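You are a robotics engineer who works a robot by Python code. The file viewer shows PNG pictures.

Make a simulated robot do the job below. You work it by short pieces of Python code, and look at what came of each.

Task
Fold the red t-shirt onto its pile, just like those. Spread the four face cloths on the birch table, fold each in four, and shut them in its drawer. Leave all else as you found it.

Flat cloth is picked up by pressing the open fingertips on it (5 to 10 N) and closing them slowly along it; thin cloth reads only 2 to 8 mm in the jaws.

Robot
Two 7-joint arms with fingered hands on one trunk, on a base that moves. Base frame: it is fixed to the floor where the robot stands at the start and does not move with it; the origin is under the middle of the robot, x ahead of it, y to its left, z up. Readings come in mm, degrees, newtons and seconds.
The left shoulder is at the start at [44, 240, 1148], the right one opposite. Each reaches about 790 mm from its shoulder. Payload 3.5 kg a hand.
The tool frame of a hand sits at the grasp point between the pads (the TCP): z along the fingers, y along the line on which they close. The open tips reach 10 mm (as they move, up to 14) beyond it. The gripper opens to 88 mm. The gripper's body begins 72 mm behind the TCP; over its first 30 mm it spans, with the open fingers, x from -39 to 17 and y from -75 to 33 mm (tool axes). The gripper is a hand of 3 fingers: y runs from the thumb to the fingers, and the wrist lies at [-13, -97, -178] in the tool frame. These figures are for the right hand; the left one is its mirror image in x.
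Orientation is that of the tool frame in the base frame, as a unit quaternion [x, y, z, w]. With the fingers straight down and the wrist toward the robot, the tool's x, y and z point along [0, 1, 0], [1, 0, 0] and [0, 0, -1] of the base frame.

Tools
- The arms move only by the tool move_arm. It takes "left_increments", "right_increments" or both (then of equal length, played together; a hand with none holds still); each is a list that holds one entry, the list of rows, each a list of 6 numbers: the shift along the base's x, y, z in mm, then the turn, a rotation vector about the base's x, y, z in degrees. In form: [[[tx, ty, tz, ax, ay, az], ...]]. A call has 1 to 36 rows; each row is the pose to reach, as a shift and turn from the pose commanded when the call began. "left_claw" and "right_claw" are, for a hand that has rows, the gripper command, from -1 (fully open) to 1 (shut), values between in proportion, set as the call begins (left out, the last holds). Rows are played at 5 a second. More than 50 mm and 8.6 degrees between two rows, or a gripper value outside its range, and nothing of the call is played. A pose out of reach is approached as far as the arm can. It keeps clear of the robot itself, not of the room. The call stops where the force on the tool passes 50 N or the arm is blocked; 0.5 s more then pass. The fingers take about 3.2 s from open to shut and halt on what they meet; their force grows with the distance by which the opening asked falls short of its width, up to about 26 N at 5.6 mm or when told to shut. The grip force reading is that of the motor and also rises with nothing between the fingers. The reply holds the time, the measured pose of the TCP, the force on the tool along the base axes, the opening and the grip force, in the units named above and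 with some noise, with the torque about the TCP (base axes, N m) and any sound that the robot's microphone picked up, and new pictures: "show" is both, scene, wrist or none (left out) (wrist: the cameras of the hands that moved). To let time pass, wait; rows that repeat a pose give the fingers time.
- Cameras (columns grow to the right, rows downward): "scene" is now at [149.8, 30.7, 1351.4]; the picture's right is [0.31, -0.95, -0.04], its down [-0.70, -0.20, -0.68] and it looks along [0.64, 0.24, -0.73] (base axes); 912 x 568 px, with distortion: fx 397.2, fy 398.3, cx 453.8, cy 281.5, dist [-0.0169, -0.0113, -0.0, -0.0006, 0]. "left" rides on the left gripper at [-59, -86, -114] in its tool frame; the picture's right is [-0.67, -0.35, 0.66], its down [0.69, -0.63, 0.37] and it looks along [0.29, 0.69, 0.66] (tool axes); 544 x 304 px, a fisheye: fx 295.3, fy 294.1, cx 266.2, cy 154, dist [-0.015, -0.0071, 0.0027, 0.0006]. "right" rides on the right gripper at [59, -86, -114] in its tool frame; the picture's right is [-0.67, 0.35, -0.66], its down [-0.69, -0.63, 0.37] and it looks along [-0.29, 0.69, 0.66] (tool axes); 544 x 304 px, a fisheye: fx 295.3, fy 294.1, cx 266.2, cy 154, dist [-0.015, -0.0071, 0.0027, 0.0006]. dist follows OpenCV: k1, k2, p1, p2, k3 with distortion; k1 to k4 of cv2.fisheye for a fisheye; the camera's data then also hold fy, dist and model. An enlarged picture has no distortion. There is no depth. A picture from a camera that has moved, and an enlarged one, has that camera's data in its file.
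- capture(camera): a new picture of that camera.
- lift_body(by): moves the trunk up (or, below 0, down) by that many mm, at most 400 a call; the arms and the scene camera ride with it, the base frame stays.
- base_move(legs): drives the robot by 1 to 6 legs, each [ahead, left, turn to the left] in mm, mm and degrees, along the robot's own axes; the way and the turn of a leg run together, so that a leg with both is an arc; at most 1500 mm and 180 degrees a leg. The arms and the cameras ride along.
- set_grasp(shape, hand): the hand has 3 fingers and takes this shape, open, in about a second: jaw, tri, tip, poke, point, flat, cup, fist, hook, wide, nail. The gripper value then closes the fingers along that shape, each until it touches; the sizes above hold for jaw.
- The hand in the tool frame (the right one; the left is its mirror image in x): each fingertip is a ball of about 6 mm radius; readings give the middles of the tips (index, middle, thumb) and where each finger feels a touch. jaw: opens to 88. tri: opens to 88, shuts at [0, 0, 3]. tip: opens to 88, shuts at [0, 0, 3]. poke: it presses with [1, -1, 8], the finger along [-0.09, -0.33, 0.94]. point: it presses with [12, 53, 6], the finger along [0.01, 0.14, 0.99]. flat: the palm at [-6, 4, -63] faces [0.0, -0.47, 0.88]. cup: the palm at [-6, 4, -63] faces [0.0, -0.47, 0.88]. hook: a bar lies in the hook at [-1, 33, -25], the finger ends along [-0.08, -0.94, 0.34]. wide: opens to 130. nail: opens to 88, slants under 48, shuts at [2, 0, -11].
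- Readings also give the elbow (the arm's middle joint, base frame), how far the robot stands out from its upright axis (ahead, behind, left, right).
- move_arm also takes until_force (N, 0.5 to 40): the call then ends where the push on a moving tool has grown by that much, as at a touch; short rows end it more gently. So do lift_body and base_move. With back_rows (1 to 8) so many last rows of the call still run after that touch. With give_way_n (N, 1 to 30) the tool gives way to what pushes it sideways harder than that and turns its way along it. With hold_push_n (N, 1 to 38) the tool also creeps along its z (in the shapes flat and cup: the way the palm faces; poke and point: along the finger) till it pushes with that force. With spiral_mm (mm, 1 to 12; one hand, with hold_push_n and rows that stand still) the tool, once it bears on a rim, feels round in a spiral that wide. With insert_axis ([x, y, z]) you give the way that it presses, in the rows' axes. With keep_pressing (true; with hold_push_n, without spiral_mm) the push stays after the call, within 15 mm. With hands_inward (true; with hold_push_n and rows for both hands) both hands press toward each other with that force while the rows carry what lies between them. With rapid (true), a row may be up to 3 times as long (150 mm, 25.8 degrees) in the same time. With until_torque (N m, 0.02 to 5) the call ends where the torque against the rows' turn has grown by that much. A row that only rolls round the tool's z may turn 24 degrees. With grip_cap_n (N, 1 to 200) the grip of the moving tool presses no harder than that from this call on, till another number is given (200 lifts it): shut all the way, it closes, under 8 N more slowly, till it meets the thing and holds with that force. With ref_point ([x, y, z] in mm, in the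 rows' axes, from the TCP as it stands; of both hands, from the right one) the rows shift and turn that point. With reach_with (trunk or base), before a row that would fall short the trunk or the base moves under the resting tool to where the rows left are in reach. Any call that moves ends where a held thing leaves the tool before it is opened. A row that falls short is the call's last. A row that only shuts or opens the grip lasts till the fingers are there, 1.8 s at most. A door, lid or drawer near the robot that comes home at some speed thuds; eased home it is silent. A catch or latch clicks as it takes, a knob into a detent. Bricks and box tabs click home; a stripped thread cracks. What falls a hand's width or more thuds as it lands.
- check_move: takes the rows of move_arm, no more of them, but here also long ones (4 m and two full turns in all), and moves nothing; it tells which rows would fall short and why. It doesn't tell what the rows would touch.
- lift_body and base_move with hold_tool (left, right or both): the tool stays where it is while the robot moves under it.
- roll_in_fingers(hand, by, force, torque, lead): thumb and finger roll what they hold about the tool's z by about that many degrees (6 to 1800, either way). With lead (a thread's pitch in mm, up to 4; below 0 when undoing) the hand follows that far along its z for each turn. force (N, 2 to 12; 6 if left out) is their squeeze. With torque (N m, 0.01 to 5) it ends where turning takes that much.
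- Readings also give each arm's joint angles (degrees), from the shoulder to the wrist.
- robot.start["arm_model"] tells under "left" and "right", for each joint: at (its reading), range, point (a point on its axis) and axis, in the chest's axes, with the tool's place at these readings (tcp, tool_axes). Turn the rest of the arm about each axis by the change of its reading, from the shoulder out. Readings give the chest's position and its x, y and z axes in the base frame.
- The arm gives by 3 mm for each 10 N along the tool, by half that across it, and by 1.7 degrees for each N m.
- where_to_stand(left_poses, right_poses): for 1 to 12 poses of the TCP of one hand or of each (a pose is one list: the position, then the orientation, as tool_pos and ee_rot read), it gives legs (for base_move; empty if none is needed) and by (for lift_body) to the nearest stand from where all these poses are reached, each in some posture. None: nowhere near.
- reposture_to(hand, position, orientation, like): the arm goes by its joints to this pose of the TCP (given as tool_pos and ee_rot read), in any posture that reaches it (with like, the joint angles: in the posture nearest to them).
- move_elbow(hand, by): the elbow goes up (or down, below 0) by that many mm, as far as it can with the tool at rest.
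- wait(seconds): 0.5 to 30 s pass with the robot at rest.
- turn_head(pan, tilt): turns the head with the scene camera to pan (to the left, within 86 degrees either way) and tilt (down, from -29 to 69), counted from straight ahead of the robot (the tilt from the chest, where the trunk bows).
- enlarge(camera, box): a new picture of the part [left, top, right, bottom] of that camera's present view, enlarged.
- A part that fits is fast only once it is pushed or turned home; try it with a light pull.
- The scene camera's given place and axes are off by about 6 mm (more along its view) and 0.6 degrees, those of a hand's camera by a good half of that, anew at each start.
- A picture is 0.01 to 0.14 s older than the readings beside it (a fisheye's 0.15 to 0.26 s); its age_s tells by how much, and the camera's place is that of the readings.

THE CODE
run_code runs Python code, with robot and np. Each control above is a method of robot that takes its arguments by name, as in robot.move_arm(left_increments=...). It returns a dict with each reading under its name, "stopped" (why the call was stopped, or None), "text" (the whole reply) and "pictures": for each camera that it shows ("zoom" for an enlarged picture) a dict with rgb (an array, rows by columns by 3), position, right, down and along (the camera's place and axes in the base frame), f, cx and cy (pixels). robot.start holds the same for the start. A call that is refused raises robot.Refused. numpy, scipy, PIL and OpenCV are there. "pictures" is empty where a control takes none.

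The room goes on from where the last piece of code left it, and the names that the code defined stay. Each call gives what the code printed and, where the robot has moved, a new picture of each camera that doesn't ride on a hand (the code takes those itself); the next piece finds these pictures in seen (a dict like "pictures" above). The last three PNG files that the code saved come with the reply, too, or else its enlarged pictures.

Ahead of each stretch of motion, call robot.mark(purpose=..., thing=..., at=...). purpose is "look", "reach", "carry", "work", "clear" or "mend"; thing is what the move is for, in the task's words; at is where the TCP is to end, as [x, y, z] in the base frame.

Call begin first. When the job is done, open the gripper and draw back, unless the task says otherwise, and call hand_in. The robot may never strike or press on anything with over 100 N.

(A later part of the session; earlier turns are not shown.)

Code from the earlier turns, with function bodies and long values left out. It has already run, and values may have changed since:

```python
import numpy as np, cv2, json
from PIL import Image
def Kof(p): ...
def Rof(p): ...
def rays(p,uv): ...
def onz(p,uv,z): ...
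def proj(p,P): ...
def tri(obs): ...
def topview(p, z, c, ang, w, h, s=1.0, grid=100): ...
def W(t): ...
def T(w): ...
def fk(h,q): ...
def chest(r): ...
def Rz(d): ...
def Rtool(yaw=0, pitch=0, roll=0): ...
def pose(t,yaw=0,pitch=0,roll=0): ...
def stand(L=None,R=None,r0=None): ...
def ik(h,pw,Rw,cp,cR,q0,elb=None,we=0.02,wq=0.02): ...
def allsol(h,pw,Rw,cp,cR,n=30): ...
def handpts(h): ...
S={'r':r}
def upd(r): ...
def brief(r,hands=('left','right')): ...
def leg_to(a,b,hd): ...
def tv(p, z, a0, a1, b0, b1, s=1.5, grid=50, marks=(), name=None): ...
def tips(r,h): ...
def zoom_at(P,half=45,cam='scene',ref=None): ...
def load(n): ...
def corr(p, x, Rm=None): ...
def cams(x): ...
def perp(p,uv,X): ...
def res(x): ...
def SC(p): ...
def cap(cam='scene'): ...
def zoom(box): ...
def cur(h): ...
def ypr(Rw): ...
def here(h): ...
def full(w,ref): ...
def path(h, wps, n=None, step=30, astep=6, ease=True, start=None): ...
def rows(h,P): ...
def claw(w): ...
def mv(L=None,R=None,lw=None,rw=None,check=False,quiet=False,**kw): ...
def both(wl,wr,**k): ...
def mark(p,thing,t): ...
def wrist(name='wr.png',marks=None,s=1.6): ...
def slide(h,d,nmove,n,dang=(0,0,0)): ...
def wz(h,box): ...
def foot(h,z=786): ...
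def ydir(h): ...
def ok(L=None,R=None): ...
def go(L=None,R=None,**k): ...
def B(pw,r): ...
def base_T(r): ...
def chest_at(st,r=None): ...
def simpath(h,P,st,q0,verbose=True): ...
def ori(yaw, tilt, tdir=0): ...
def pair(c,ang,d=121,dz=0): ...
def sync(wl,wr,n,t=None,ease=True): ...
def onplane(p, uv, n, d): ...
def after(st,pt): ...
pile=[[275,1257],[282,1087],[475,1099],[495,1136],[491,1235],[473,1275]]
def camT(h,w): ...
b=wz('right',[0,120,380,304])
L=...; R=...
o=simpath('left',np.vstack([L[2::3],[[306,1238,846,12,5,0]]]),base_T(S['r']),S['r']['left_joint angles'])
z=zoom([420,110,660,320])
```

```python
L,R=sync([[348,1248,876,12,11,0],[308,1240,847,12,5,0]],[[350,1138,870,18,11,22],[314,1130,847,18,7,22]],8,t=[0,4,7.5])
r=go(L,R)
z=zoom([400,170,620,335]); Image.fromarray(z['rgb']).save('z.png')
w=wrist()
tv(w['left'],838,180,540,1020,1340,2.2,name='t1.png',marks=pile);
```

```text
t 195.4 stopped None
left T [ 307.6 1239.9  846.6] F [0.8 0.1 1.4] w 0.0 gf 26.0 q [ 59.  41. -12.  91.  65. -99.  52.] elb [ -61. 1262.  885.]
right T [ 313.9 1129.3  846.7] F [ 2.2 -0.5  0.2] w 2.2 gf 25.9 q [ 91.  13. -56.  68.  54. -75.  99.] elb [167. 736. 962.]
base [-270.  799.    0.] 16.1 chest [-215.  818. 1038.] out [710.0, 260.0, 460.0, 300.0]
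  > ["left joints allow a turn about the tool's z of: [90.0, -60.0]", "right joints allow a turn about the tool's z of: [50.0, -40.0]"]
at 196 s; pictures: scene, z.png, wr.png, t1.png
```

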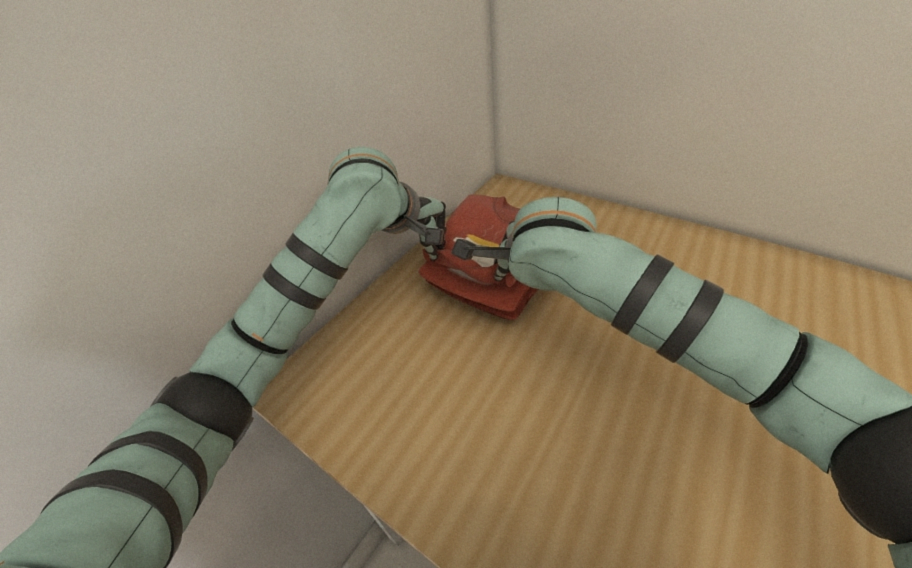

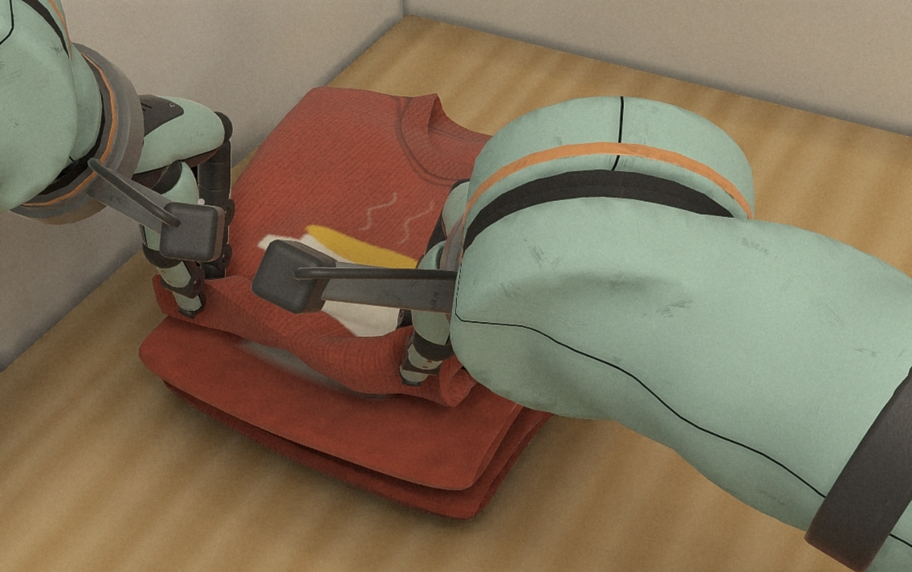

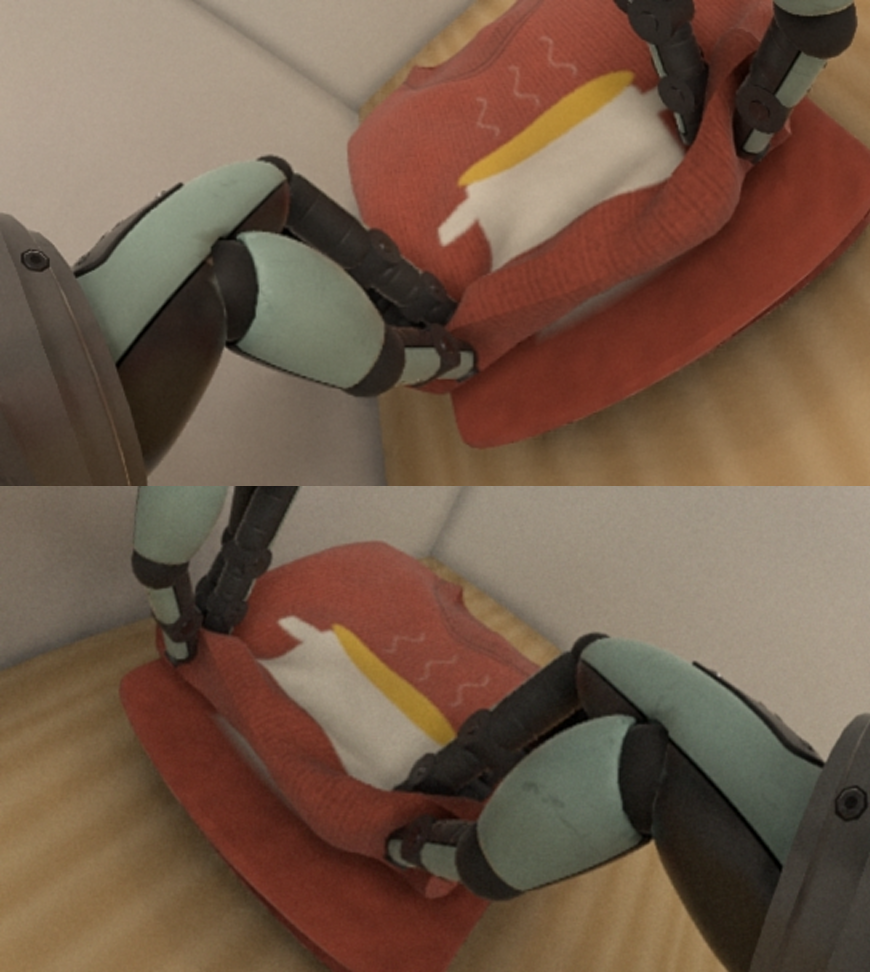

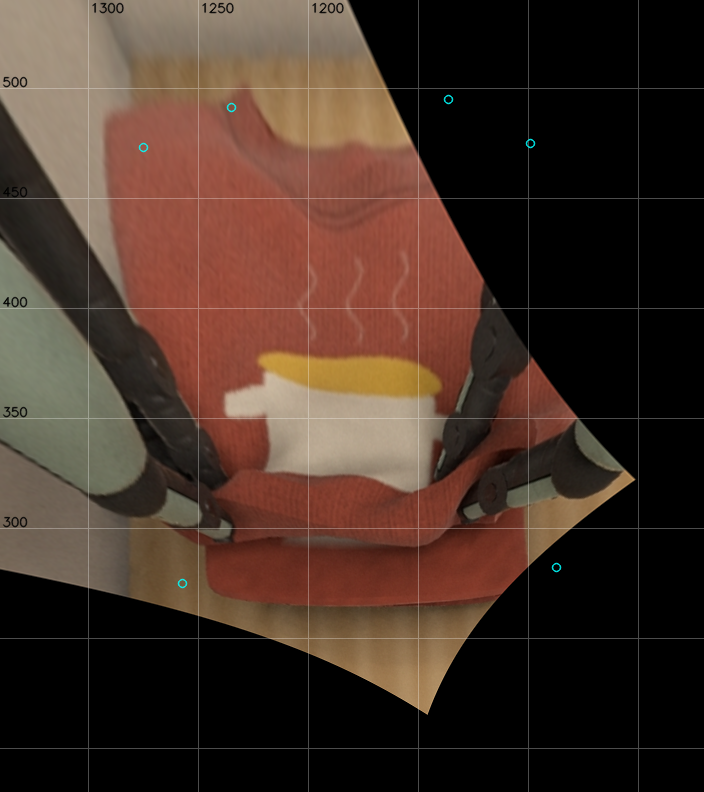

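```python
mark('clear','the folded red t-shirt',[290,1205,915])
hl,hr=here('left'),here('right')
dl=np.r_[-15*ydir('left')+[0,0,2],0,0,0]; dr=np.r_[-15*ydir('right')+[0,0,2],0,0,0]
L=np.vstack([hl+dl*np.arange(1,6)[:,None]/5,path('left',[[288,1232,872,12,5,0],[290,1215,900,12,5,0],[296,1195,925,12,5,0]],n=8,start=hl+dl)])
R=np.vstack([hr+dr*np.arange(1,6)[:,None]/5,path('right',[[292,1118,872,18,7,22],[250,1040,915,30,10,15],[190,935,935,45,12,5]],n=8,start=hr+dr)])
o=simpath('left',L[4::4],base_T(S['r']),S['r']['left_joint angles'])
assert max(x[3][1] for x in o)<1278
r=go(L,R,lw=32,rw=34)
z=zoom([400,175,620,335]); Image.fromarray(z['rgb']).save('z.png')
a=wz('left',[200,0,500,290]); 
b=wz('right',[130,0,350,220]); Image.fromarray(np.hstack([a['rgb'],b['rgb']])).save('b.png')
tv(a,838,200,560,1000,1340,2.2,name='t1.png',marks=pile);
```

```text
left [ 293. 1237.  849.   13.    5.    0.] err 0.0 0.0 q [  57.   42.  -11.   94.   66. -101.   54.] elb [ -68. 1266.  880.] wrist [ 181. 1225. 1017.]
left [ 289. 1222.  890.   12.    5.    0.] err 0.0 0.0 q [  61.   43.  -11.   97.   72. -109.   60.] elb [ -55. 1269.  899.] wrist [ 177. 1211. 1059.]
left [ 296. 1195.  925.   12.    5.    0.] err 0.0 0.0 q [  67.   42.  -13.   97.   76. -116.   67.] elb [ -32. 1261.  920.] wrist [ 184. 1184. 1094.]
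t 199.4 stopped None
left T [ 296.3 1193.7  925.1] F [ 0.8  0.3 -0.4] w 32.8 gf 0.1 q [  68.   42.  -13.   98.   76. -117.   68.] elb [ -33. 1261.  921.]
right T [190.1 935.4 934.2] F [-0.6 -1.4 -1.6] w 35.8 gf 0.0 q [  86.   47.  -49.  130.   80. -101.   98.] elb [ 202.  563. 1000.]
base [-270.  799.    0.] 16.1 chest [-215.  817. 1038.] out [710.0, 260.0, 450.0, 430.0]
  > ["left joints allow a turn about the tool's z of: [110.0, -50.0]", "right joints allow a turn about the tool's z of: [50.0, -140.0]"]
at 199 s; pictures: scene, z.png, b.png, t1.png
```

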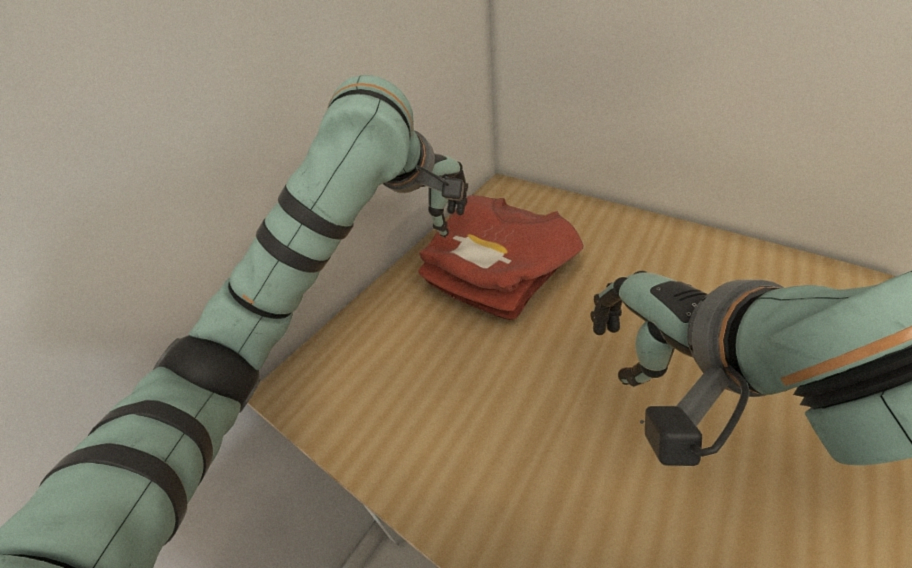

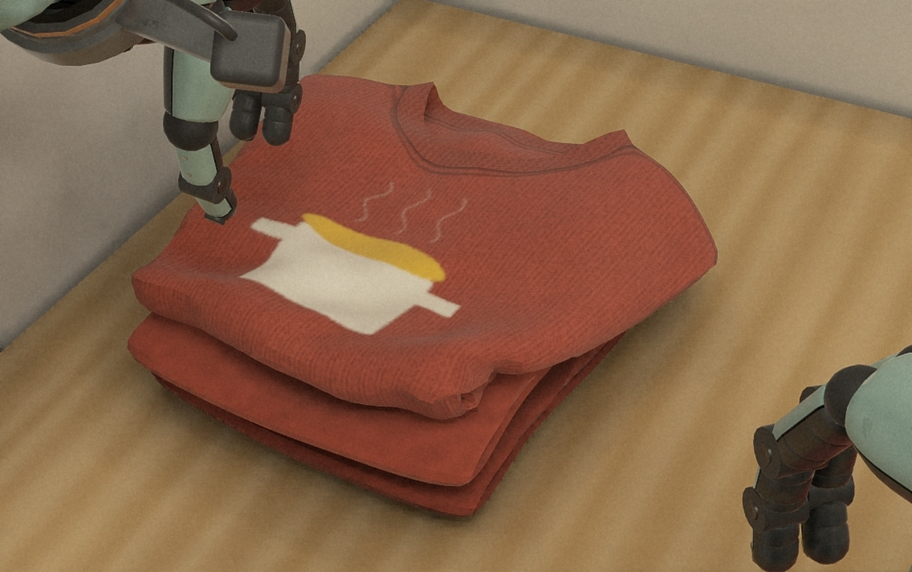

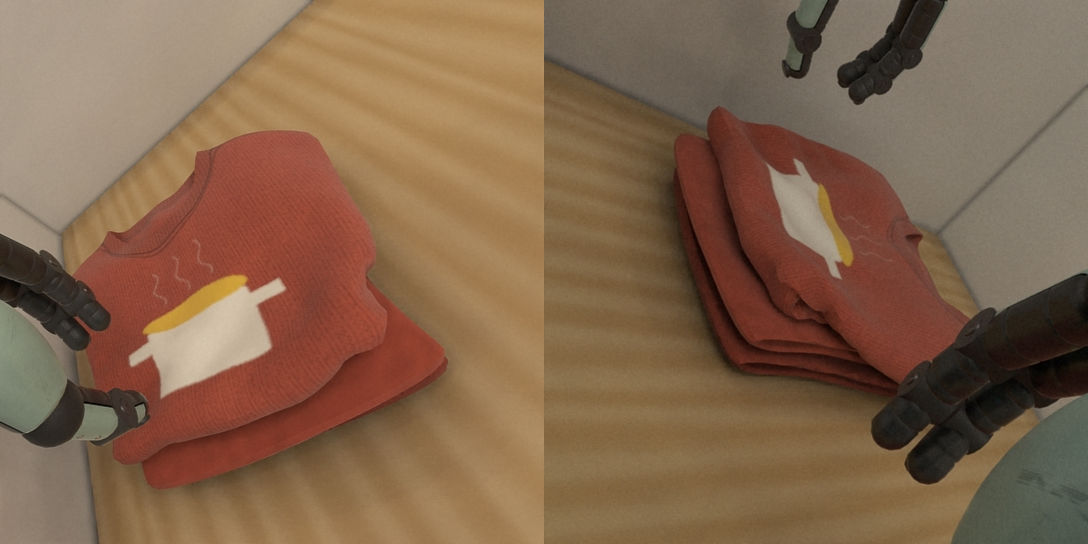

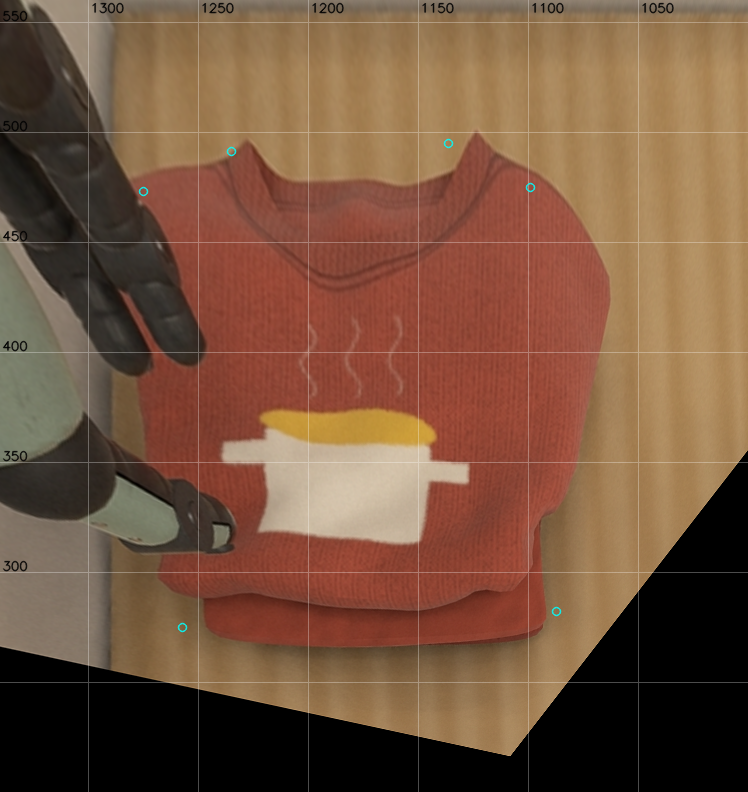

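```python
pts={'near left':[(z,(133,277)),(a,(112,452)),(b,(174,108))],'near right':[(z,(455,418)),(a,(385,340)),(b,(245,312))],'shoulder R':[(z,(716,262)),(a,(312,133))],'collar R':[(z,(624,130)),(a,(197,151))],'collar L':[(z,(433,83)),(a,(106,233)),(b,(378,234))],
'yellow R':[(z,(445,275)),(a,(247,278)),(b,(308,264))],'yellow L':[(z,(302,216)),(a,(143,333)),(b,(276,184))],'steam':[(z,(430,191)),(a,(173,255))]}
for k,o in pts.items():
    X,e=tri(o); print(k,T(X).round(),np.round(e,1))
print('left shoulder',T(onz(z,[[310,75]],838)).round())
```

```text
near left [ 296. 1266.  842.] [2.3 2.9 2.1]
near right [ 298. 1103.  831.] [1.2 3.6 4.7]
shoulder R [ 450. 1057.  819.] [0.8 0.8]
collar R [ 493. 1123.  842.] [0.3 0.3]
collar L [ 494. 1228.  840.] [1.3 1.3 1.1]
yellow R [ 353. 1139.  850.] [1.  1.2 2.1]
yellow L [ 357. 1214.  852.] [1.4 0.8 0.6]
steam [ 401. 1174.  850.] [1.2 1.2]
left shoulder [[ 473. 1289.  838.]]
at 199 s; pictures: none, as the robot has not moved
```

```python
print(brief(S['r']))
p=cap('scene')
from PIL import Image
Image.fromarray(p['rgb']).save('sc.png')
```

```text
t 199.4 stopped None
left T [ 296.3 1193.7  925.1] F [ 0.8  0.3 -0.4] w 32.8 gf 0.1 q [  68.   42.  -13.   98.   76. -117.   68.] elb [ -33. 1261.  921.]
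right T [190.1 935.4 934.2] F [-0.6 -1.4 -1.6] w 35.8 gf 0.0 q [  86.   47.  -49.  130.   80. -101.   98.] elb [ 202.  563. 1000.]
base [-270.  799.    0.] 16.1 chest [-215.  817. 1038.] out [710.0, 260.0, 450.0, 430.0]
None
at 199 s; pictures: sc.png
```

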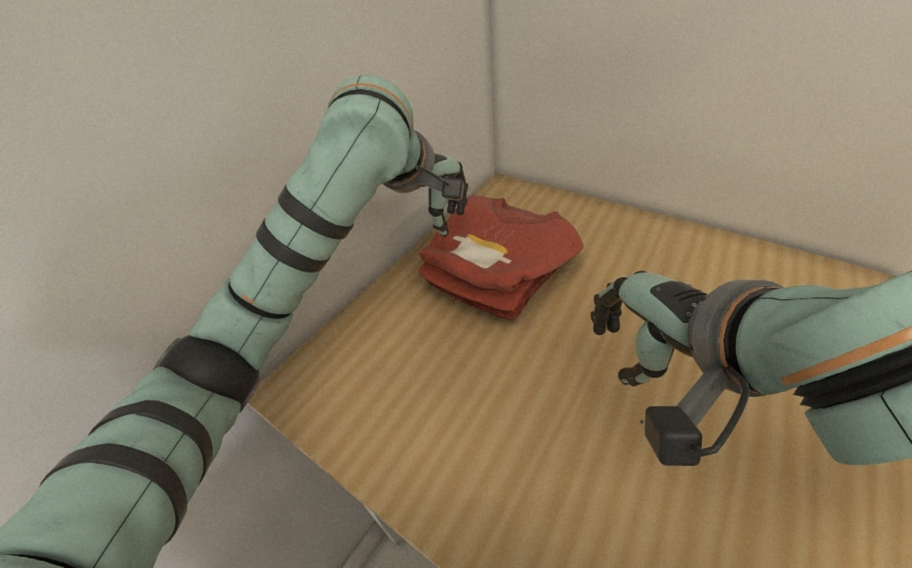

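```python
z=zoom([390,170,610,340])
Image.fromarray(z['rgb']).save('z.png')
tv(z,845,220,560,1000,1345,s=2.5,name='tv.png')
wrist()
```

```text
at 199 s; pictures: z.png, tv.png, wr.png
```

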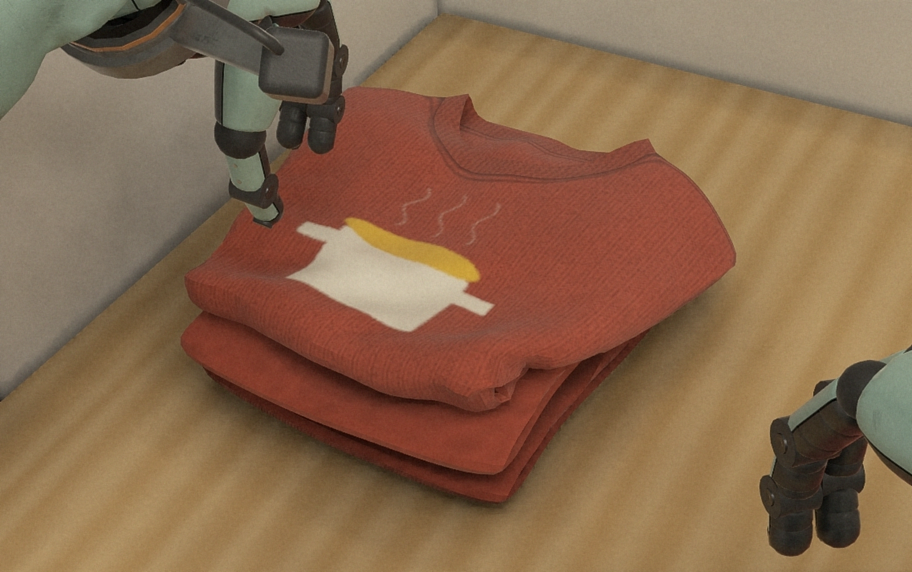

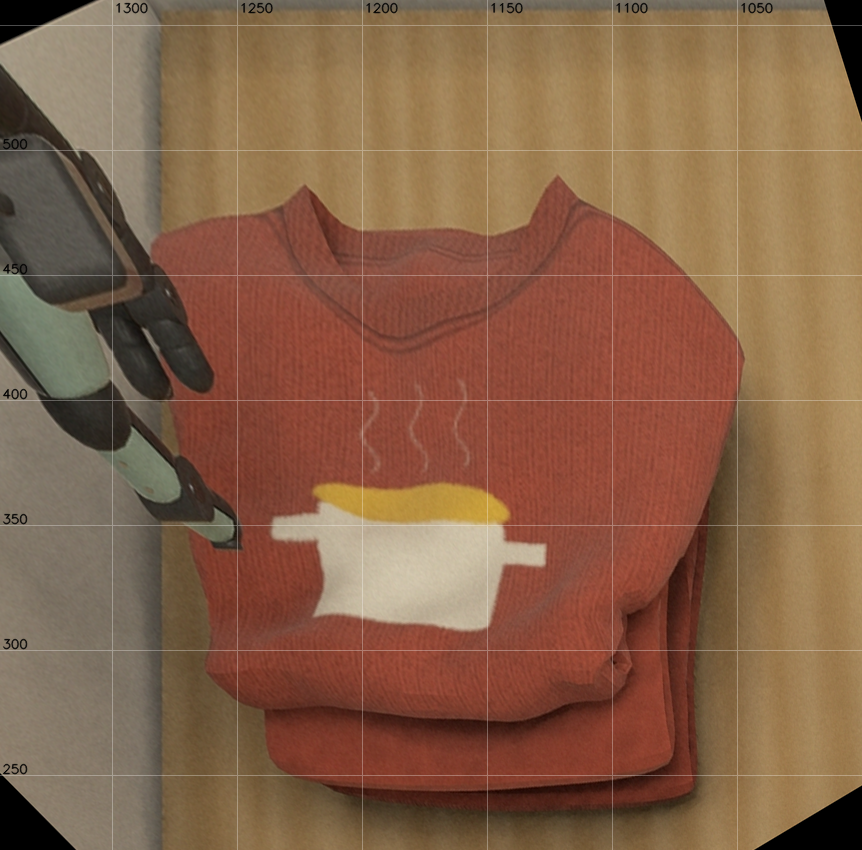

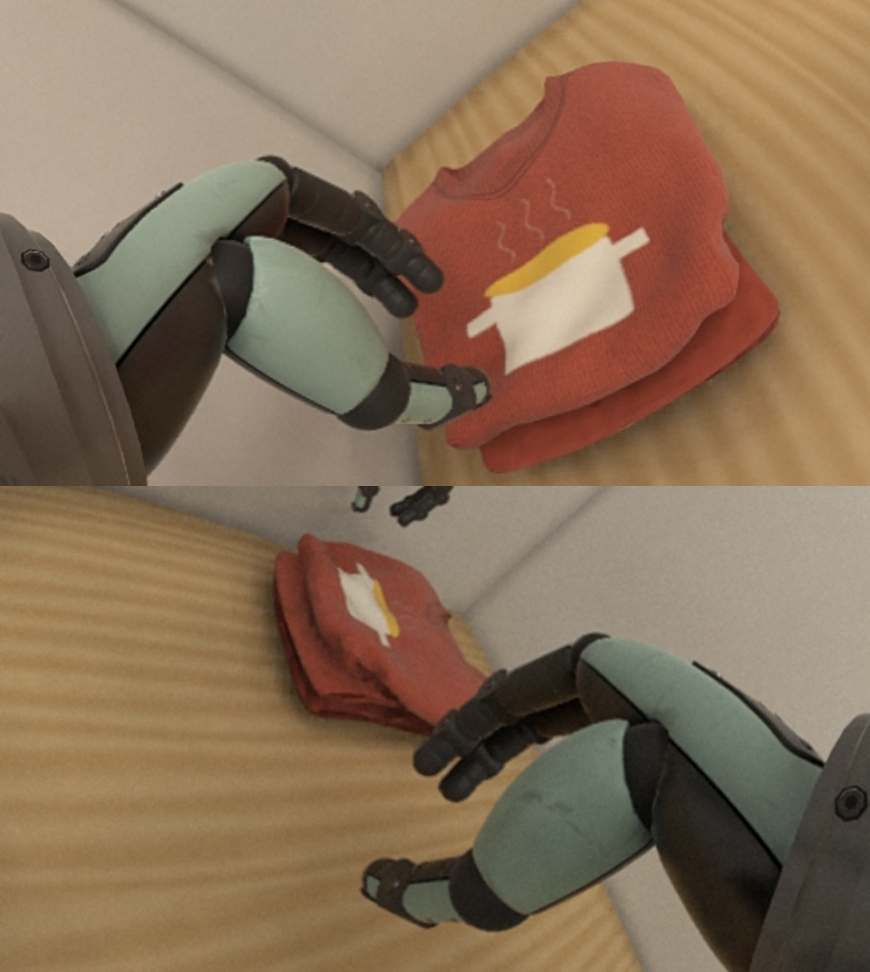

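```python
print([k for k in S['r'].keys()])
qL=S['r']['left_joint_angles'] if 'left_joint_angles' in S['r'] else None
print(qL)
for pit in (0,6,12):
    P=path('left',[[430,1183,880,10,pit,0],[452,1180,837,10,pit,0]])
    print(pit); mv(L=P,check=True)
```

```text
['stopped', 'text', 'time_s', 'left_tool_pos', 'left_ee_rot', 'left_contact_force', 'left_ft_torque', 'left_gripper_width', 'left_finger_force', 'left_shape', 'left_fingertips', 'left_joint angles', 'left_elbow', 'right_tool_pos', 'right_ee_rot', 'right_contact_force', 'right_ft_torque', 'right_gripper_width', 'right_finger_force', 'right_shape', 'right_fingertips', 'right_joint angles', 'right_elbow', "left joints allow a turn about the tool's z of", "right joints allow a turn about the tool's z of", 'trunk travel left (down, up)', 'robot x, y, heading', 'stands out', 'chest position', 'chest axes', 'head pan, tilt', 'pictures']
None
0
every row is in reach
6
every row is in reach
12
every row is in reach
at 199 s; pictures: scene
```

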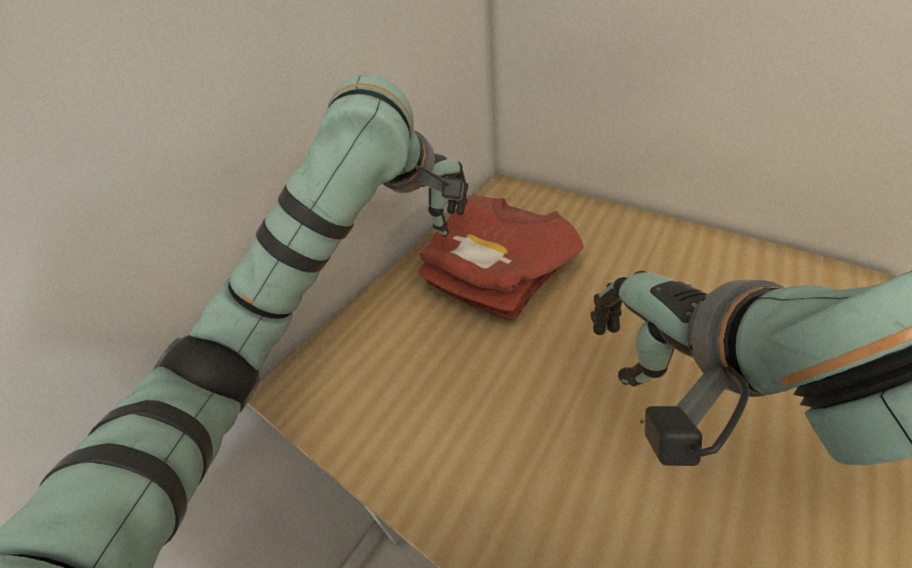

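```python
zl0=wz('left',[230,20,490,200]); Image.fromarray(zl0['rgb']).save('zl0.png')
zs0=zoom([470,185,580,245]); Image.fromarray(zs0['rgb']).save('zs0.png')
mark('reach','red t-shirt collar',[452,1178,838])
P=path('left',[[400,1184,905,6,2,0],[448,1178,874,0,0,0]])
simpath('left',P[-1:],(-270,799,16.1),S['r']['left_joint angles'])
go(L=P,lw=36)
zl1=wz('left',[200,60,460,240]); Image.fromarray(zl1['rgb']).save('zl1.png')
```

```text
left [ 448. 1178.  874.    0.    0.    0.] err 0.6 0.1 q [ 97.  24. -23.  23.  65. -74.  15.] elb [  68. 1145. 1024.] wrist [ 350. 1190. 1052.]
t 201.4 stopped None
left T [ 450.9 1178.9  874. ] F [-0.4 -0.5  0.2] w 35.6 gf 0.1 q [ 99.  23. -20.  19.  64. -73.  12.] elb [  68. 1138. 1035.]
base [-270.  799.    0.] 16.1 chest [-215.  817. 1038.] out [860.0, 260.0, 300.0, 430.0]
  > ["left joints allow a turn about the tool's z of: [0.0, -30.0]"]
at 201 s; pictures: scene, zl0.png, zs0.png, zl1.png
```

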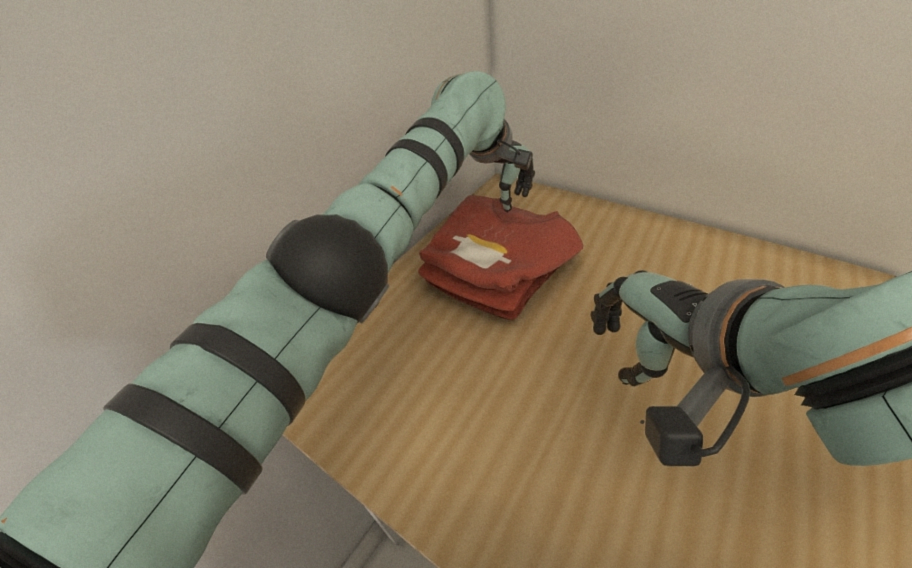

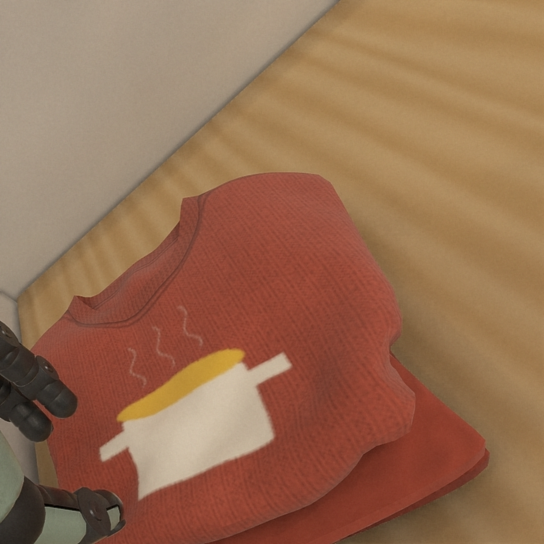

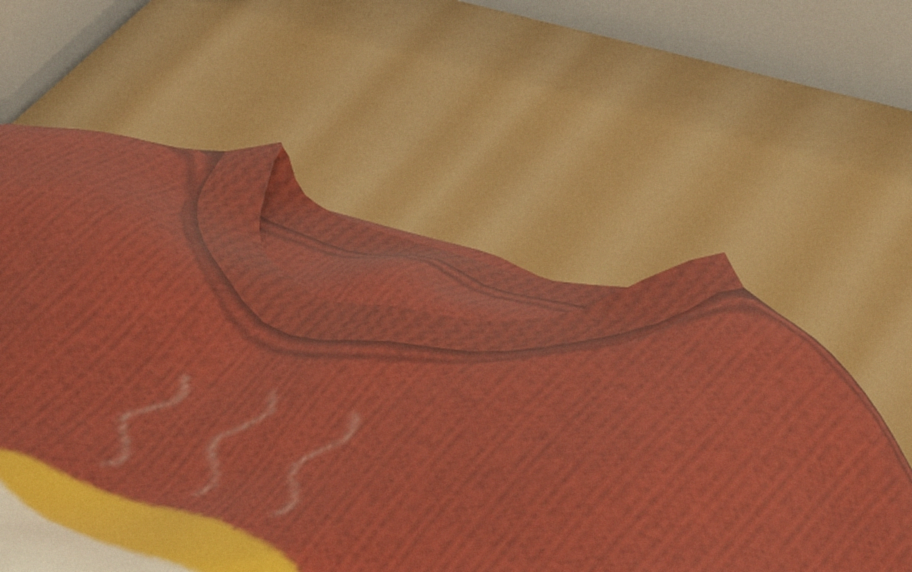

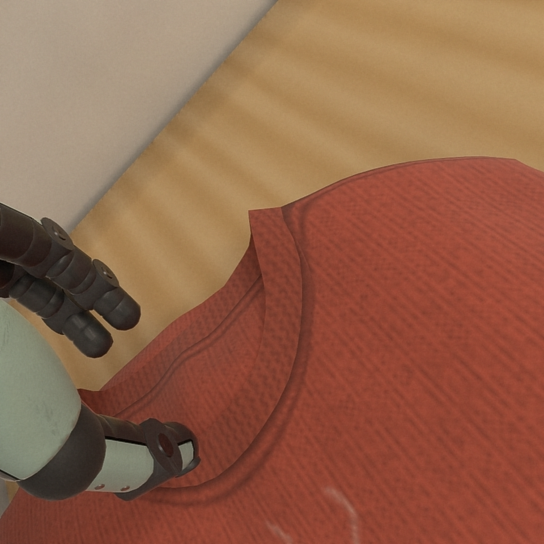

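```python
def TT(o):
    r=tri(o)
    return r
print('tipR',TT([(zl1,(249,210)),(zs0,(723,253)),(zl0,(183,198))]))
print('tipL',TT([(zl1,(78,389)),(zs0,(280,143)),(zl0,(75,296))]))
print('seam hump',TT([(zl1,(186,347)),(zs0,(428,258))]))
print('steam3 top',TT([(zl1,(327,489)),(zs0,(354,413)),(zl0,(180,306))]))
for z in (830,838,846):
    print(z,'back edge',[T(onz(zl1,u,z)).round() for u in [(222,288),(176,320),(130,362)]],[T(onz(zs0,u,z)).round() for u in [(550,280),(470,245),(330,211)]])
    print(z,'front band',[T(onz(zl1,u,z)).round() for u in [(235,410),(200,450)]],[T(onz(zs0,u,z)).round() for u in [(430,312),(330,305)]])
```

```text
tipR (array([ 857.06043559, 1245.31342441,  840.50228548]), [np.float64(0.8171211771535977), np.float64(0.7698895423610377), np.float64(0.528374264803599)])
tipL (array([ 817.86071712, 1342.90555989,  835.22375078]), [np.float64(1.20396468549824), np.float64(1.499589166365155), np.float64(0.3166862726637433)])
seam hump (array([ 814.63736164, 1284.72100471,  837.22605327]), [np.float64(2.8007559271030074), np.float64(2.800755927103176)])
steam3 top (array([ 758.5264966 , 1240.36822674,  848.76165677]), [np.float64(0.5121517526574185), np.float64(1.1744730878900844), np.float64(1.1382960732930265)])
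830 back edge [array([[ 488., 1151.,  830.]]), array([[ 493., 1174.,  830.]]), array([[ 494., 1201.,  830.]])] [array([[ 485., 1157.,  830.]]), array([[ 489., 1178.,  830.]]), array([[ 487., 1211.,  830.]])]
830 front band [array([[ 447., 1174.,  830.]]), array([[ 444., 1192.,  830.]])] [array([[ 464., 1174.,  830.]]), array([[ 456., 1194.,  830.]])]
838 back edge [array([[ 482., 1150.,  838.]]), array([[ 486., 1171.,  838.]]), array([[ 487., 1197.,  838.]])] [array([[ 475., 1152.,  838.]]), array([[ 479., 1173.,  838.]]), array([[ 477., 1205.,  838.]])]
838 front band [array([[ 442., 1171.,  838.]]), array([[ 440., 1189.,  838.]])] [array([[ 453., 1169.,  838.]]), array([[ 446., 1188.,  838.]])]
846 back edge [array([[ 476., 1148.,  846.]]), array([[ 480., 1169.,  846.]]), array([[ 480., 1193.,  846.]])] [array([[ 464., 1147.,  846.]]), array([[ 468., 1167.,  846.]]), array([[ 466., 1199.,  846.]])]
846 front band [array([[ 438., 1168.,  846.]]), array([[ 436., 1185.,  846.]])] [array([[ 443., 1163.,  846.]]), array([[ 436., 1182.,  846.]])]
at 201 s; pictures: none, as the robot has not moved
```

```python
for pit in (0,3,6):
    P=path('left',[[472,1177,850,5,pit,0],[474,1177,834,5,pit,0]])
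    print(pit); mv(L=P,check=True)
q=S['r']['left_joint angles']
P=[[474,1177,836,5,3,0],[455,1178,875,5,8,0],[400,1180,905,5,15,0],[330,1180,912,5,20,0]]
o=simpath('left',P,(-270,799,16.1),q)
print('no base move')
o2=simpath('left',[[260,1180,895,8,15,0],[190,1180,860,10,10,0],[130,1180,815,12,5,0]],(-270,799,16.1),o[-1][0])
for st in [(-420,799,16),(-420,830,10),(-450,830,5)]:
    print(st); s_=after(st,[330,1180,912]); print(s_)
    o2=simpath('left',[list(s_)+[5+st[2]-16,20,0],[125,1180,812,5,30,0]],st,o[-1][0])
```

```text
0
left hand would fall short: row 1, 2 (row 1: the arm is stretched; short by 23.0 mm and 4.0 degrees; the last pose is in reach with the trunk moved by -50.0 mm; with reach_with the robot looks for a place from which the rows are in reach)
3
left hand would fall short: row 1, 2 (row 1: the arm is stretched; short by 17.0 mm and 4.0 degrees; the last pose is in reach with the trunk moved by -50.0 mm; with reach_with the robot looks for a place from which the rows are in reach)
6
every row is in reach
left [ 474 1177  836    5    3    0] err 8.9 0.9 q [ 99.  19. -26.  11.  61. -58.  12.] elb [  75. 1119. 1026.] wrist [ 356. 1178. 1007.]
left [ 455 1178  875    5    8    0] err 0.1 0.0 q [ 88.  28. -26.  42.  59. -71.  29.] elb [  52. 1174.  983.] wrist [ 334. 1180. 1038.]
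left [ 400 1180  905    5   15    0] err 0.0 0.0 q [ 74.  37. -22.  76.  59. -81.  43.] elb [   3. 1231.  934.] wrist [ 260. 1181. 1052.]
left [ 330 1180  912    5   20    0] err 0.0 0.0 q [ 61.  44. -17. 100.  59. -87.  53.] elb [ -53. 1268.  900.] wrist [ 178. 1179. 1046.]
no base move
left [ 260 1180  895    8   15    0] err 0.0 0.0 q [ 54.  50. -15. 114.  66. -98.  65.] elb [ -95. 1293.  893.] wrist [ 120. 1173. 1042.]
left [ 190 1180  860   10   10    0] err 0.0 0.0 q [  43.   55.  -13.  127.   71. -104.   74.] elb [-149. 1311.  885.] wrist [  63. 1171. 1018.]
left [ 130 1180  815   12    5    0] err 0.0 0.0 q [  31.   58.  -10.  135.   70. -104.   78.] elb [-203. 1317.  874.] wrist [  18. 1169.  984.]
(-420, 799, 16)
[ 181. 1179.  912.]
left [ 181. 1179.  912.    5.   20.    0.] err 0.0 0.0 q [ 61.  44. -17. 100.  59. -87.  53.] elb [-202. 1268.  900.] wrist [  29. 1178. 1046.]
left [ 125 1180  812    5   30    0] err 0.0 0.0 q [ 36.  42. -15. 113.  34. -63.  49.] elb [-305. 1264.  821.] wrist [ -48. 1178.  918.]
(-420, 830, 10)
[ 217. 1146.  912.]
left [ 217. 1146.  912.   -1.   20.    0.] err 0.0 0.0 q [ 61.  44. -17. 100.  59. -87.  53.] elb [-155. 1274.  900.] wrist [  65. 1161. 1046.]
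left [ 125 1180  812    5   30    0] err 0.0 0.0 q [ 29.  42. -10. 120.  31. -68.  54.] elb [-293. 1285.  812.] wrist [ -48. 1178.  918.]
(-450, 830, 5)
[ 212. 1089.  912.]
left [ 212. 1089.  912.   -6.   20.    0.] err 0.0 0.0 q [ 61.  44. -17. 100.  59. -87.  53.] elb [-147. 1249.  900.] wrist [  62. 1118. 1046.]
left [ 125 1180  812    5   30    0] err 0.0 0.0 q [ 27.  44.  -5. 118.  32. -67.  53.] elb [-296. 1280.  815.] wrist [ -48. 1178.  918.]
at 201 s; pictures: scene
```

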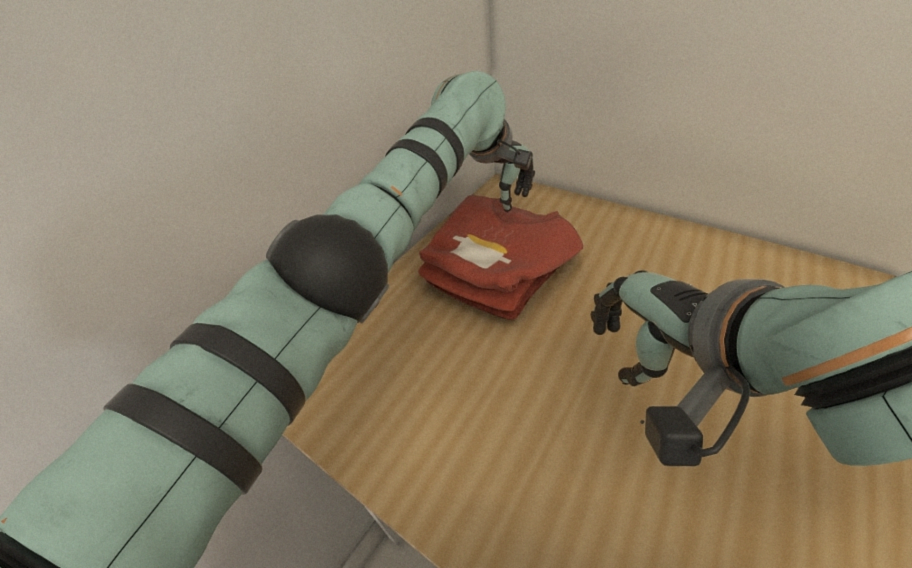

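```python
mark('reach','red t-shirt collar',[472,1177,838])
r=upd(robot.base_move(legs=[leg_to(-262,799,5)],hold_tool='left')); brief(r)
P=path('left',[[470,1177,856,0,-4,0],[473,1177,840,0,-5,0]],n=5)
go(L=P,lw=28)
zl=wz('left',[200,100,420,260]); Image.fromarray(zl['rgb']).save('zl.png')
zs=zoom([520,170,680,260]); Image.fromarray(zs['rgb']).save('zs.png')
print(T(tips(S['r'],'left')).round())
```

```text
t 203.6 stopped None
left T [ 446.5 1182.7  873.5] F [ 1.4 -0.6 -0.3] w 35.6 gf 0.0 q [ 75.  42. -12.  60.  70. -94.  33.] elb [  77. 1198.  952.]
right T [215.6 847.2 934.8] F [-0.  -1.1 -2.2] w 35.8 gf 0.0 q [  86.   47.  -49.  130.   80. -101.   98.] elb [ 157.  479. 1000.]
base [-265.  801.    0.] 5.3 chest [-205.  807. 1038.] out [800.0, 240.0, 440.0, 430.0]
t 205.7 stopped None
left T [ 473.1 1177.9  839.5] F [-0.4  0.6  1. ] w 28.3 gf 0.1 q [ 84.  36. -16.  38.  65. -85.  23.] elb [ 105. 1159.  982.]
base [-265.  801.    0.] 5.3 chest [-204.  807. 1038.] out [820.0, 240.0, 400.0, 430.0]
  > ["left joints allow a turn about the tool's z of: [10.0, -50.0]"]
[[ 492. 1173.  835.]
 [ 493. 1187.  835.]
 [ 452. 1178.  839.]]
at 206 s; pictures: scene, zl.png, zs.png
```

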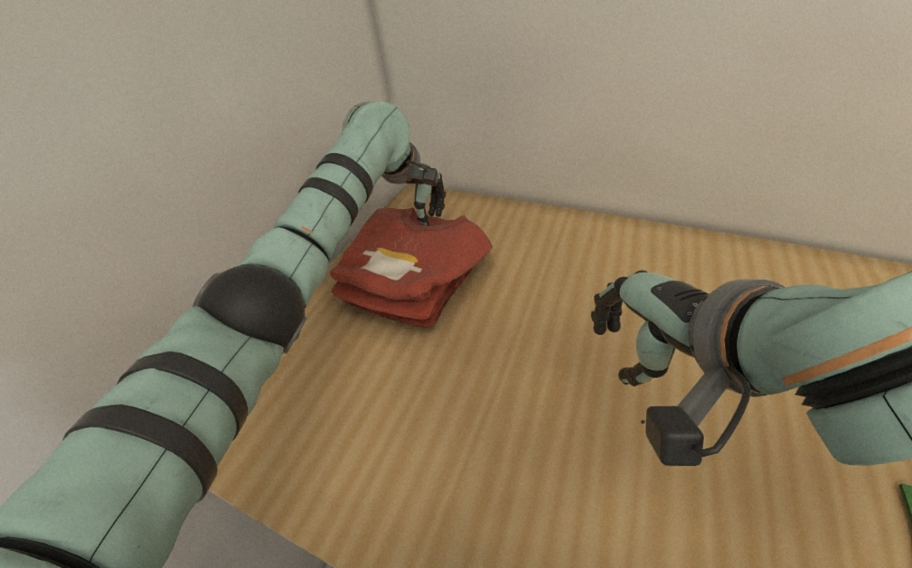

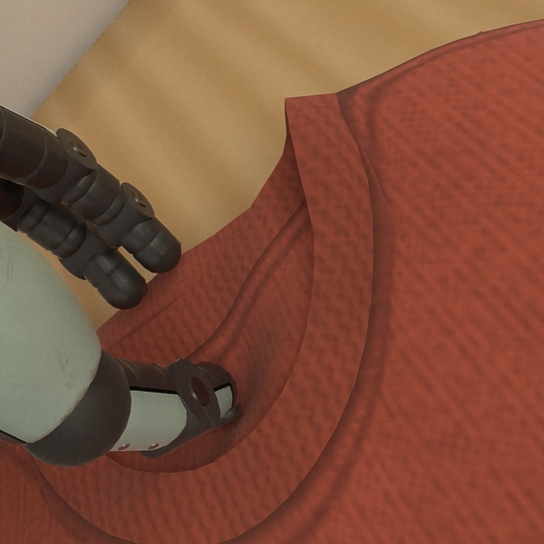

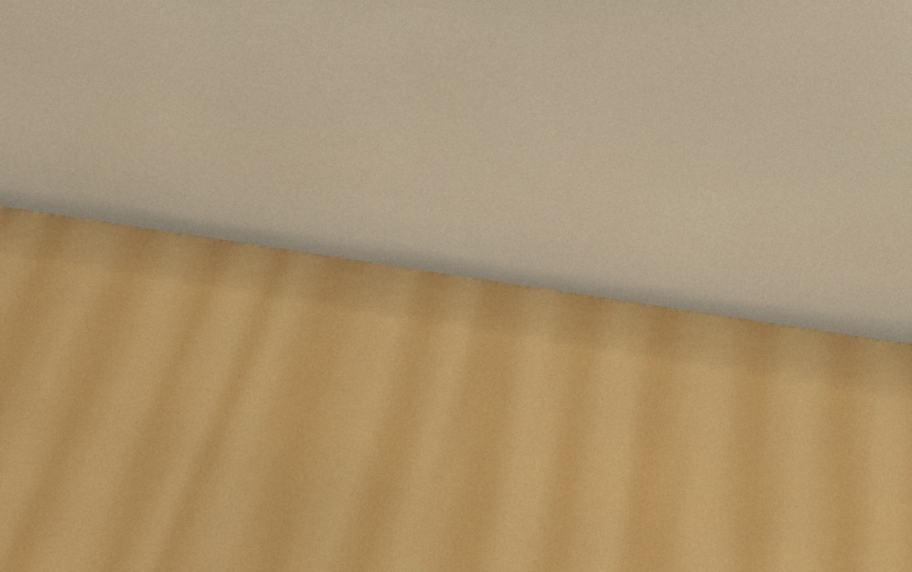

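```python
mark('work','red t-shirt collar',[473,1177,835])
go(L=path('left',[[473,1177,835,0,-9,0]],n=3))
zl=wz('left',[200,100,420,260]); Image.fromarray(zl['rgb']).save('zl.png')
print(T(tips(S['r'],'left')).round(), S['r']['text'])
```

```text
t 206.8 stopped None
left T [ 474.1 1177.   835.8] F [-0.8 -1.2  1. ] w 28.3 gf 0.0 q [ 92.  34. -17.  22.  65. -83.  16.] elb [ 119. 1135. 1014.]
base [-265.  801.    0.] 5.3 chest [-205.  807. 1038.] out [830.0, 240.0, 380.0, 430.0]
  > ["left joints allow a turn about the tool's z of: [0.0, -40.0]"]
[[ 493. 1172.  830.]
 [ 494. 1186.  829.]
 [ 453. 1177.  836.]] time_s: 206.8
left_tool_pos: [815.5, 1285.7, 835.8]
left_ee_rot: [0.552, 0.83, -0.065, -0.041]
left_contact_force: [-0.3, -1.4, 1.0]
left_ft_torque: [0.06, 0.23, 0.16]
left_gripper_width: 28.3
left_finger_force: 0.0
left_shape: jaw
left_fingertips: [[-4.8, 19.4, 2.9], [8.7, 20.3, 3.2], [0.0, -20.9, 2.8]]
left_joint angles: [91.6, 33.5, -16.6, 21.8, 64.7, -82.7, 15.5]
left_elbow: [505.0, 1108.0, 1014.0]
right_tool_pos: [706.5, 881.0, 934.7]
right_ee_rot: [0.278, 0.954, 0.114, -0.013]
right_contact_force: [0.2, -1.1, -2.0]
right_ft_torque: [0.27, -0.18, 0.19]
right_gripper_width: 35.8
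right_finger_force: 0.1
right_shape: jaw
right_fingertips: [[4.4, 23.1, 3.9], [-8.9, 23.6, 3.1], [-1.0, -24.1, 2.1]]
right_joint angles: [86.0, 47.0, -49.2, 129.9, 80.4, -101.3, 98.1]
right_elbow: [797.0, 519.0, 1000.0]
left joints allow a turn about the tool's z of: [0.0, -40.0]
trunk travel left (down, up): [-125.0, 330.0]
robot x, y, heading: [282.1, 650.9, 28.3]
stands out: [830.0, 240.0, 380.0, 430.0]
chest position: [335.4, 679.9, 1038.2]
chest axes: [[0.8436, 0.4542, -0.2864], [-0.4741, 0.8805, -0.0003], [0.252, 0.136, 0.9581]]
head pan, tilt: [20.0, 28.1]
at 207 s; pictures: scene, zl.png
```

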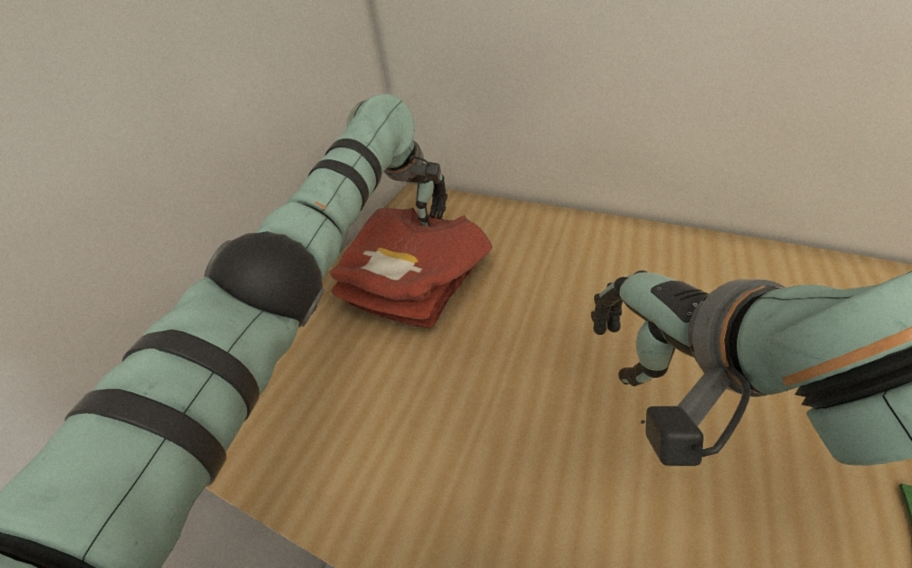

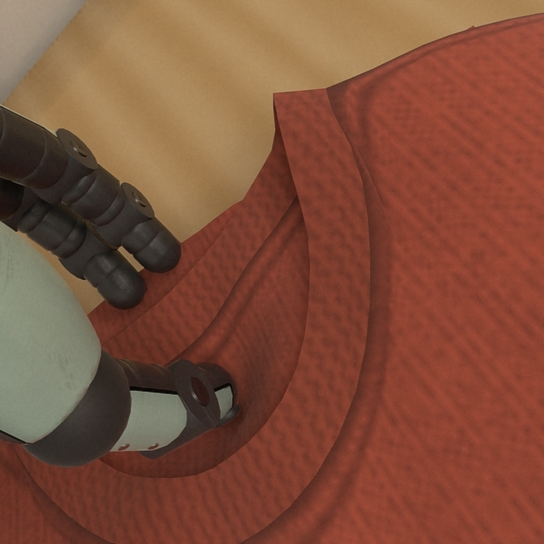

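```python
go(L=slide('left',[6,0,0],5,7,dang=(0,4,0)),lw=0)
zl=wz('left',[200,100,420,260]); Image.fromarray(zl['rgb']).save('zl.png')
```

```text
t 208.9 stopped None
left T [ 478.8 1176.6  835.5] F [-0.4 -0.8  1.2] w 0.0 gf 9.5 q [ 86.  35. -16.  32.  64. -82.  19.] elb [ 111. 1150.  991.]
base [-265.  801.    0.] 5.3 chest [-205.  807. 1038.] out [820.0, 240.0, 390.0, 430.0]
  > ["left joints allow a turn about the tool's z of: [10.0, -40.0]"]
at 209 s; pictures: scene, zl.png
```

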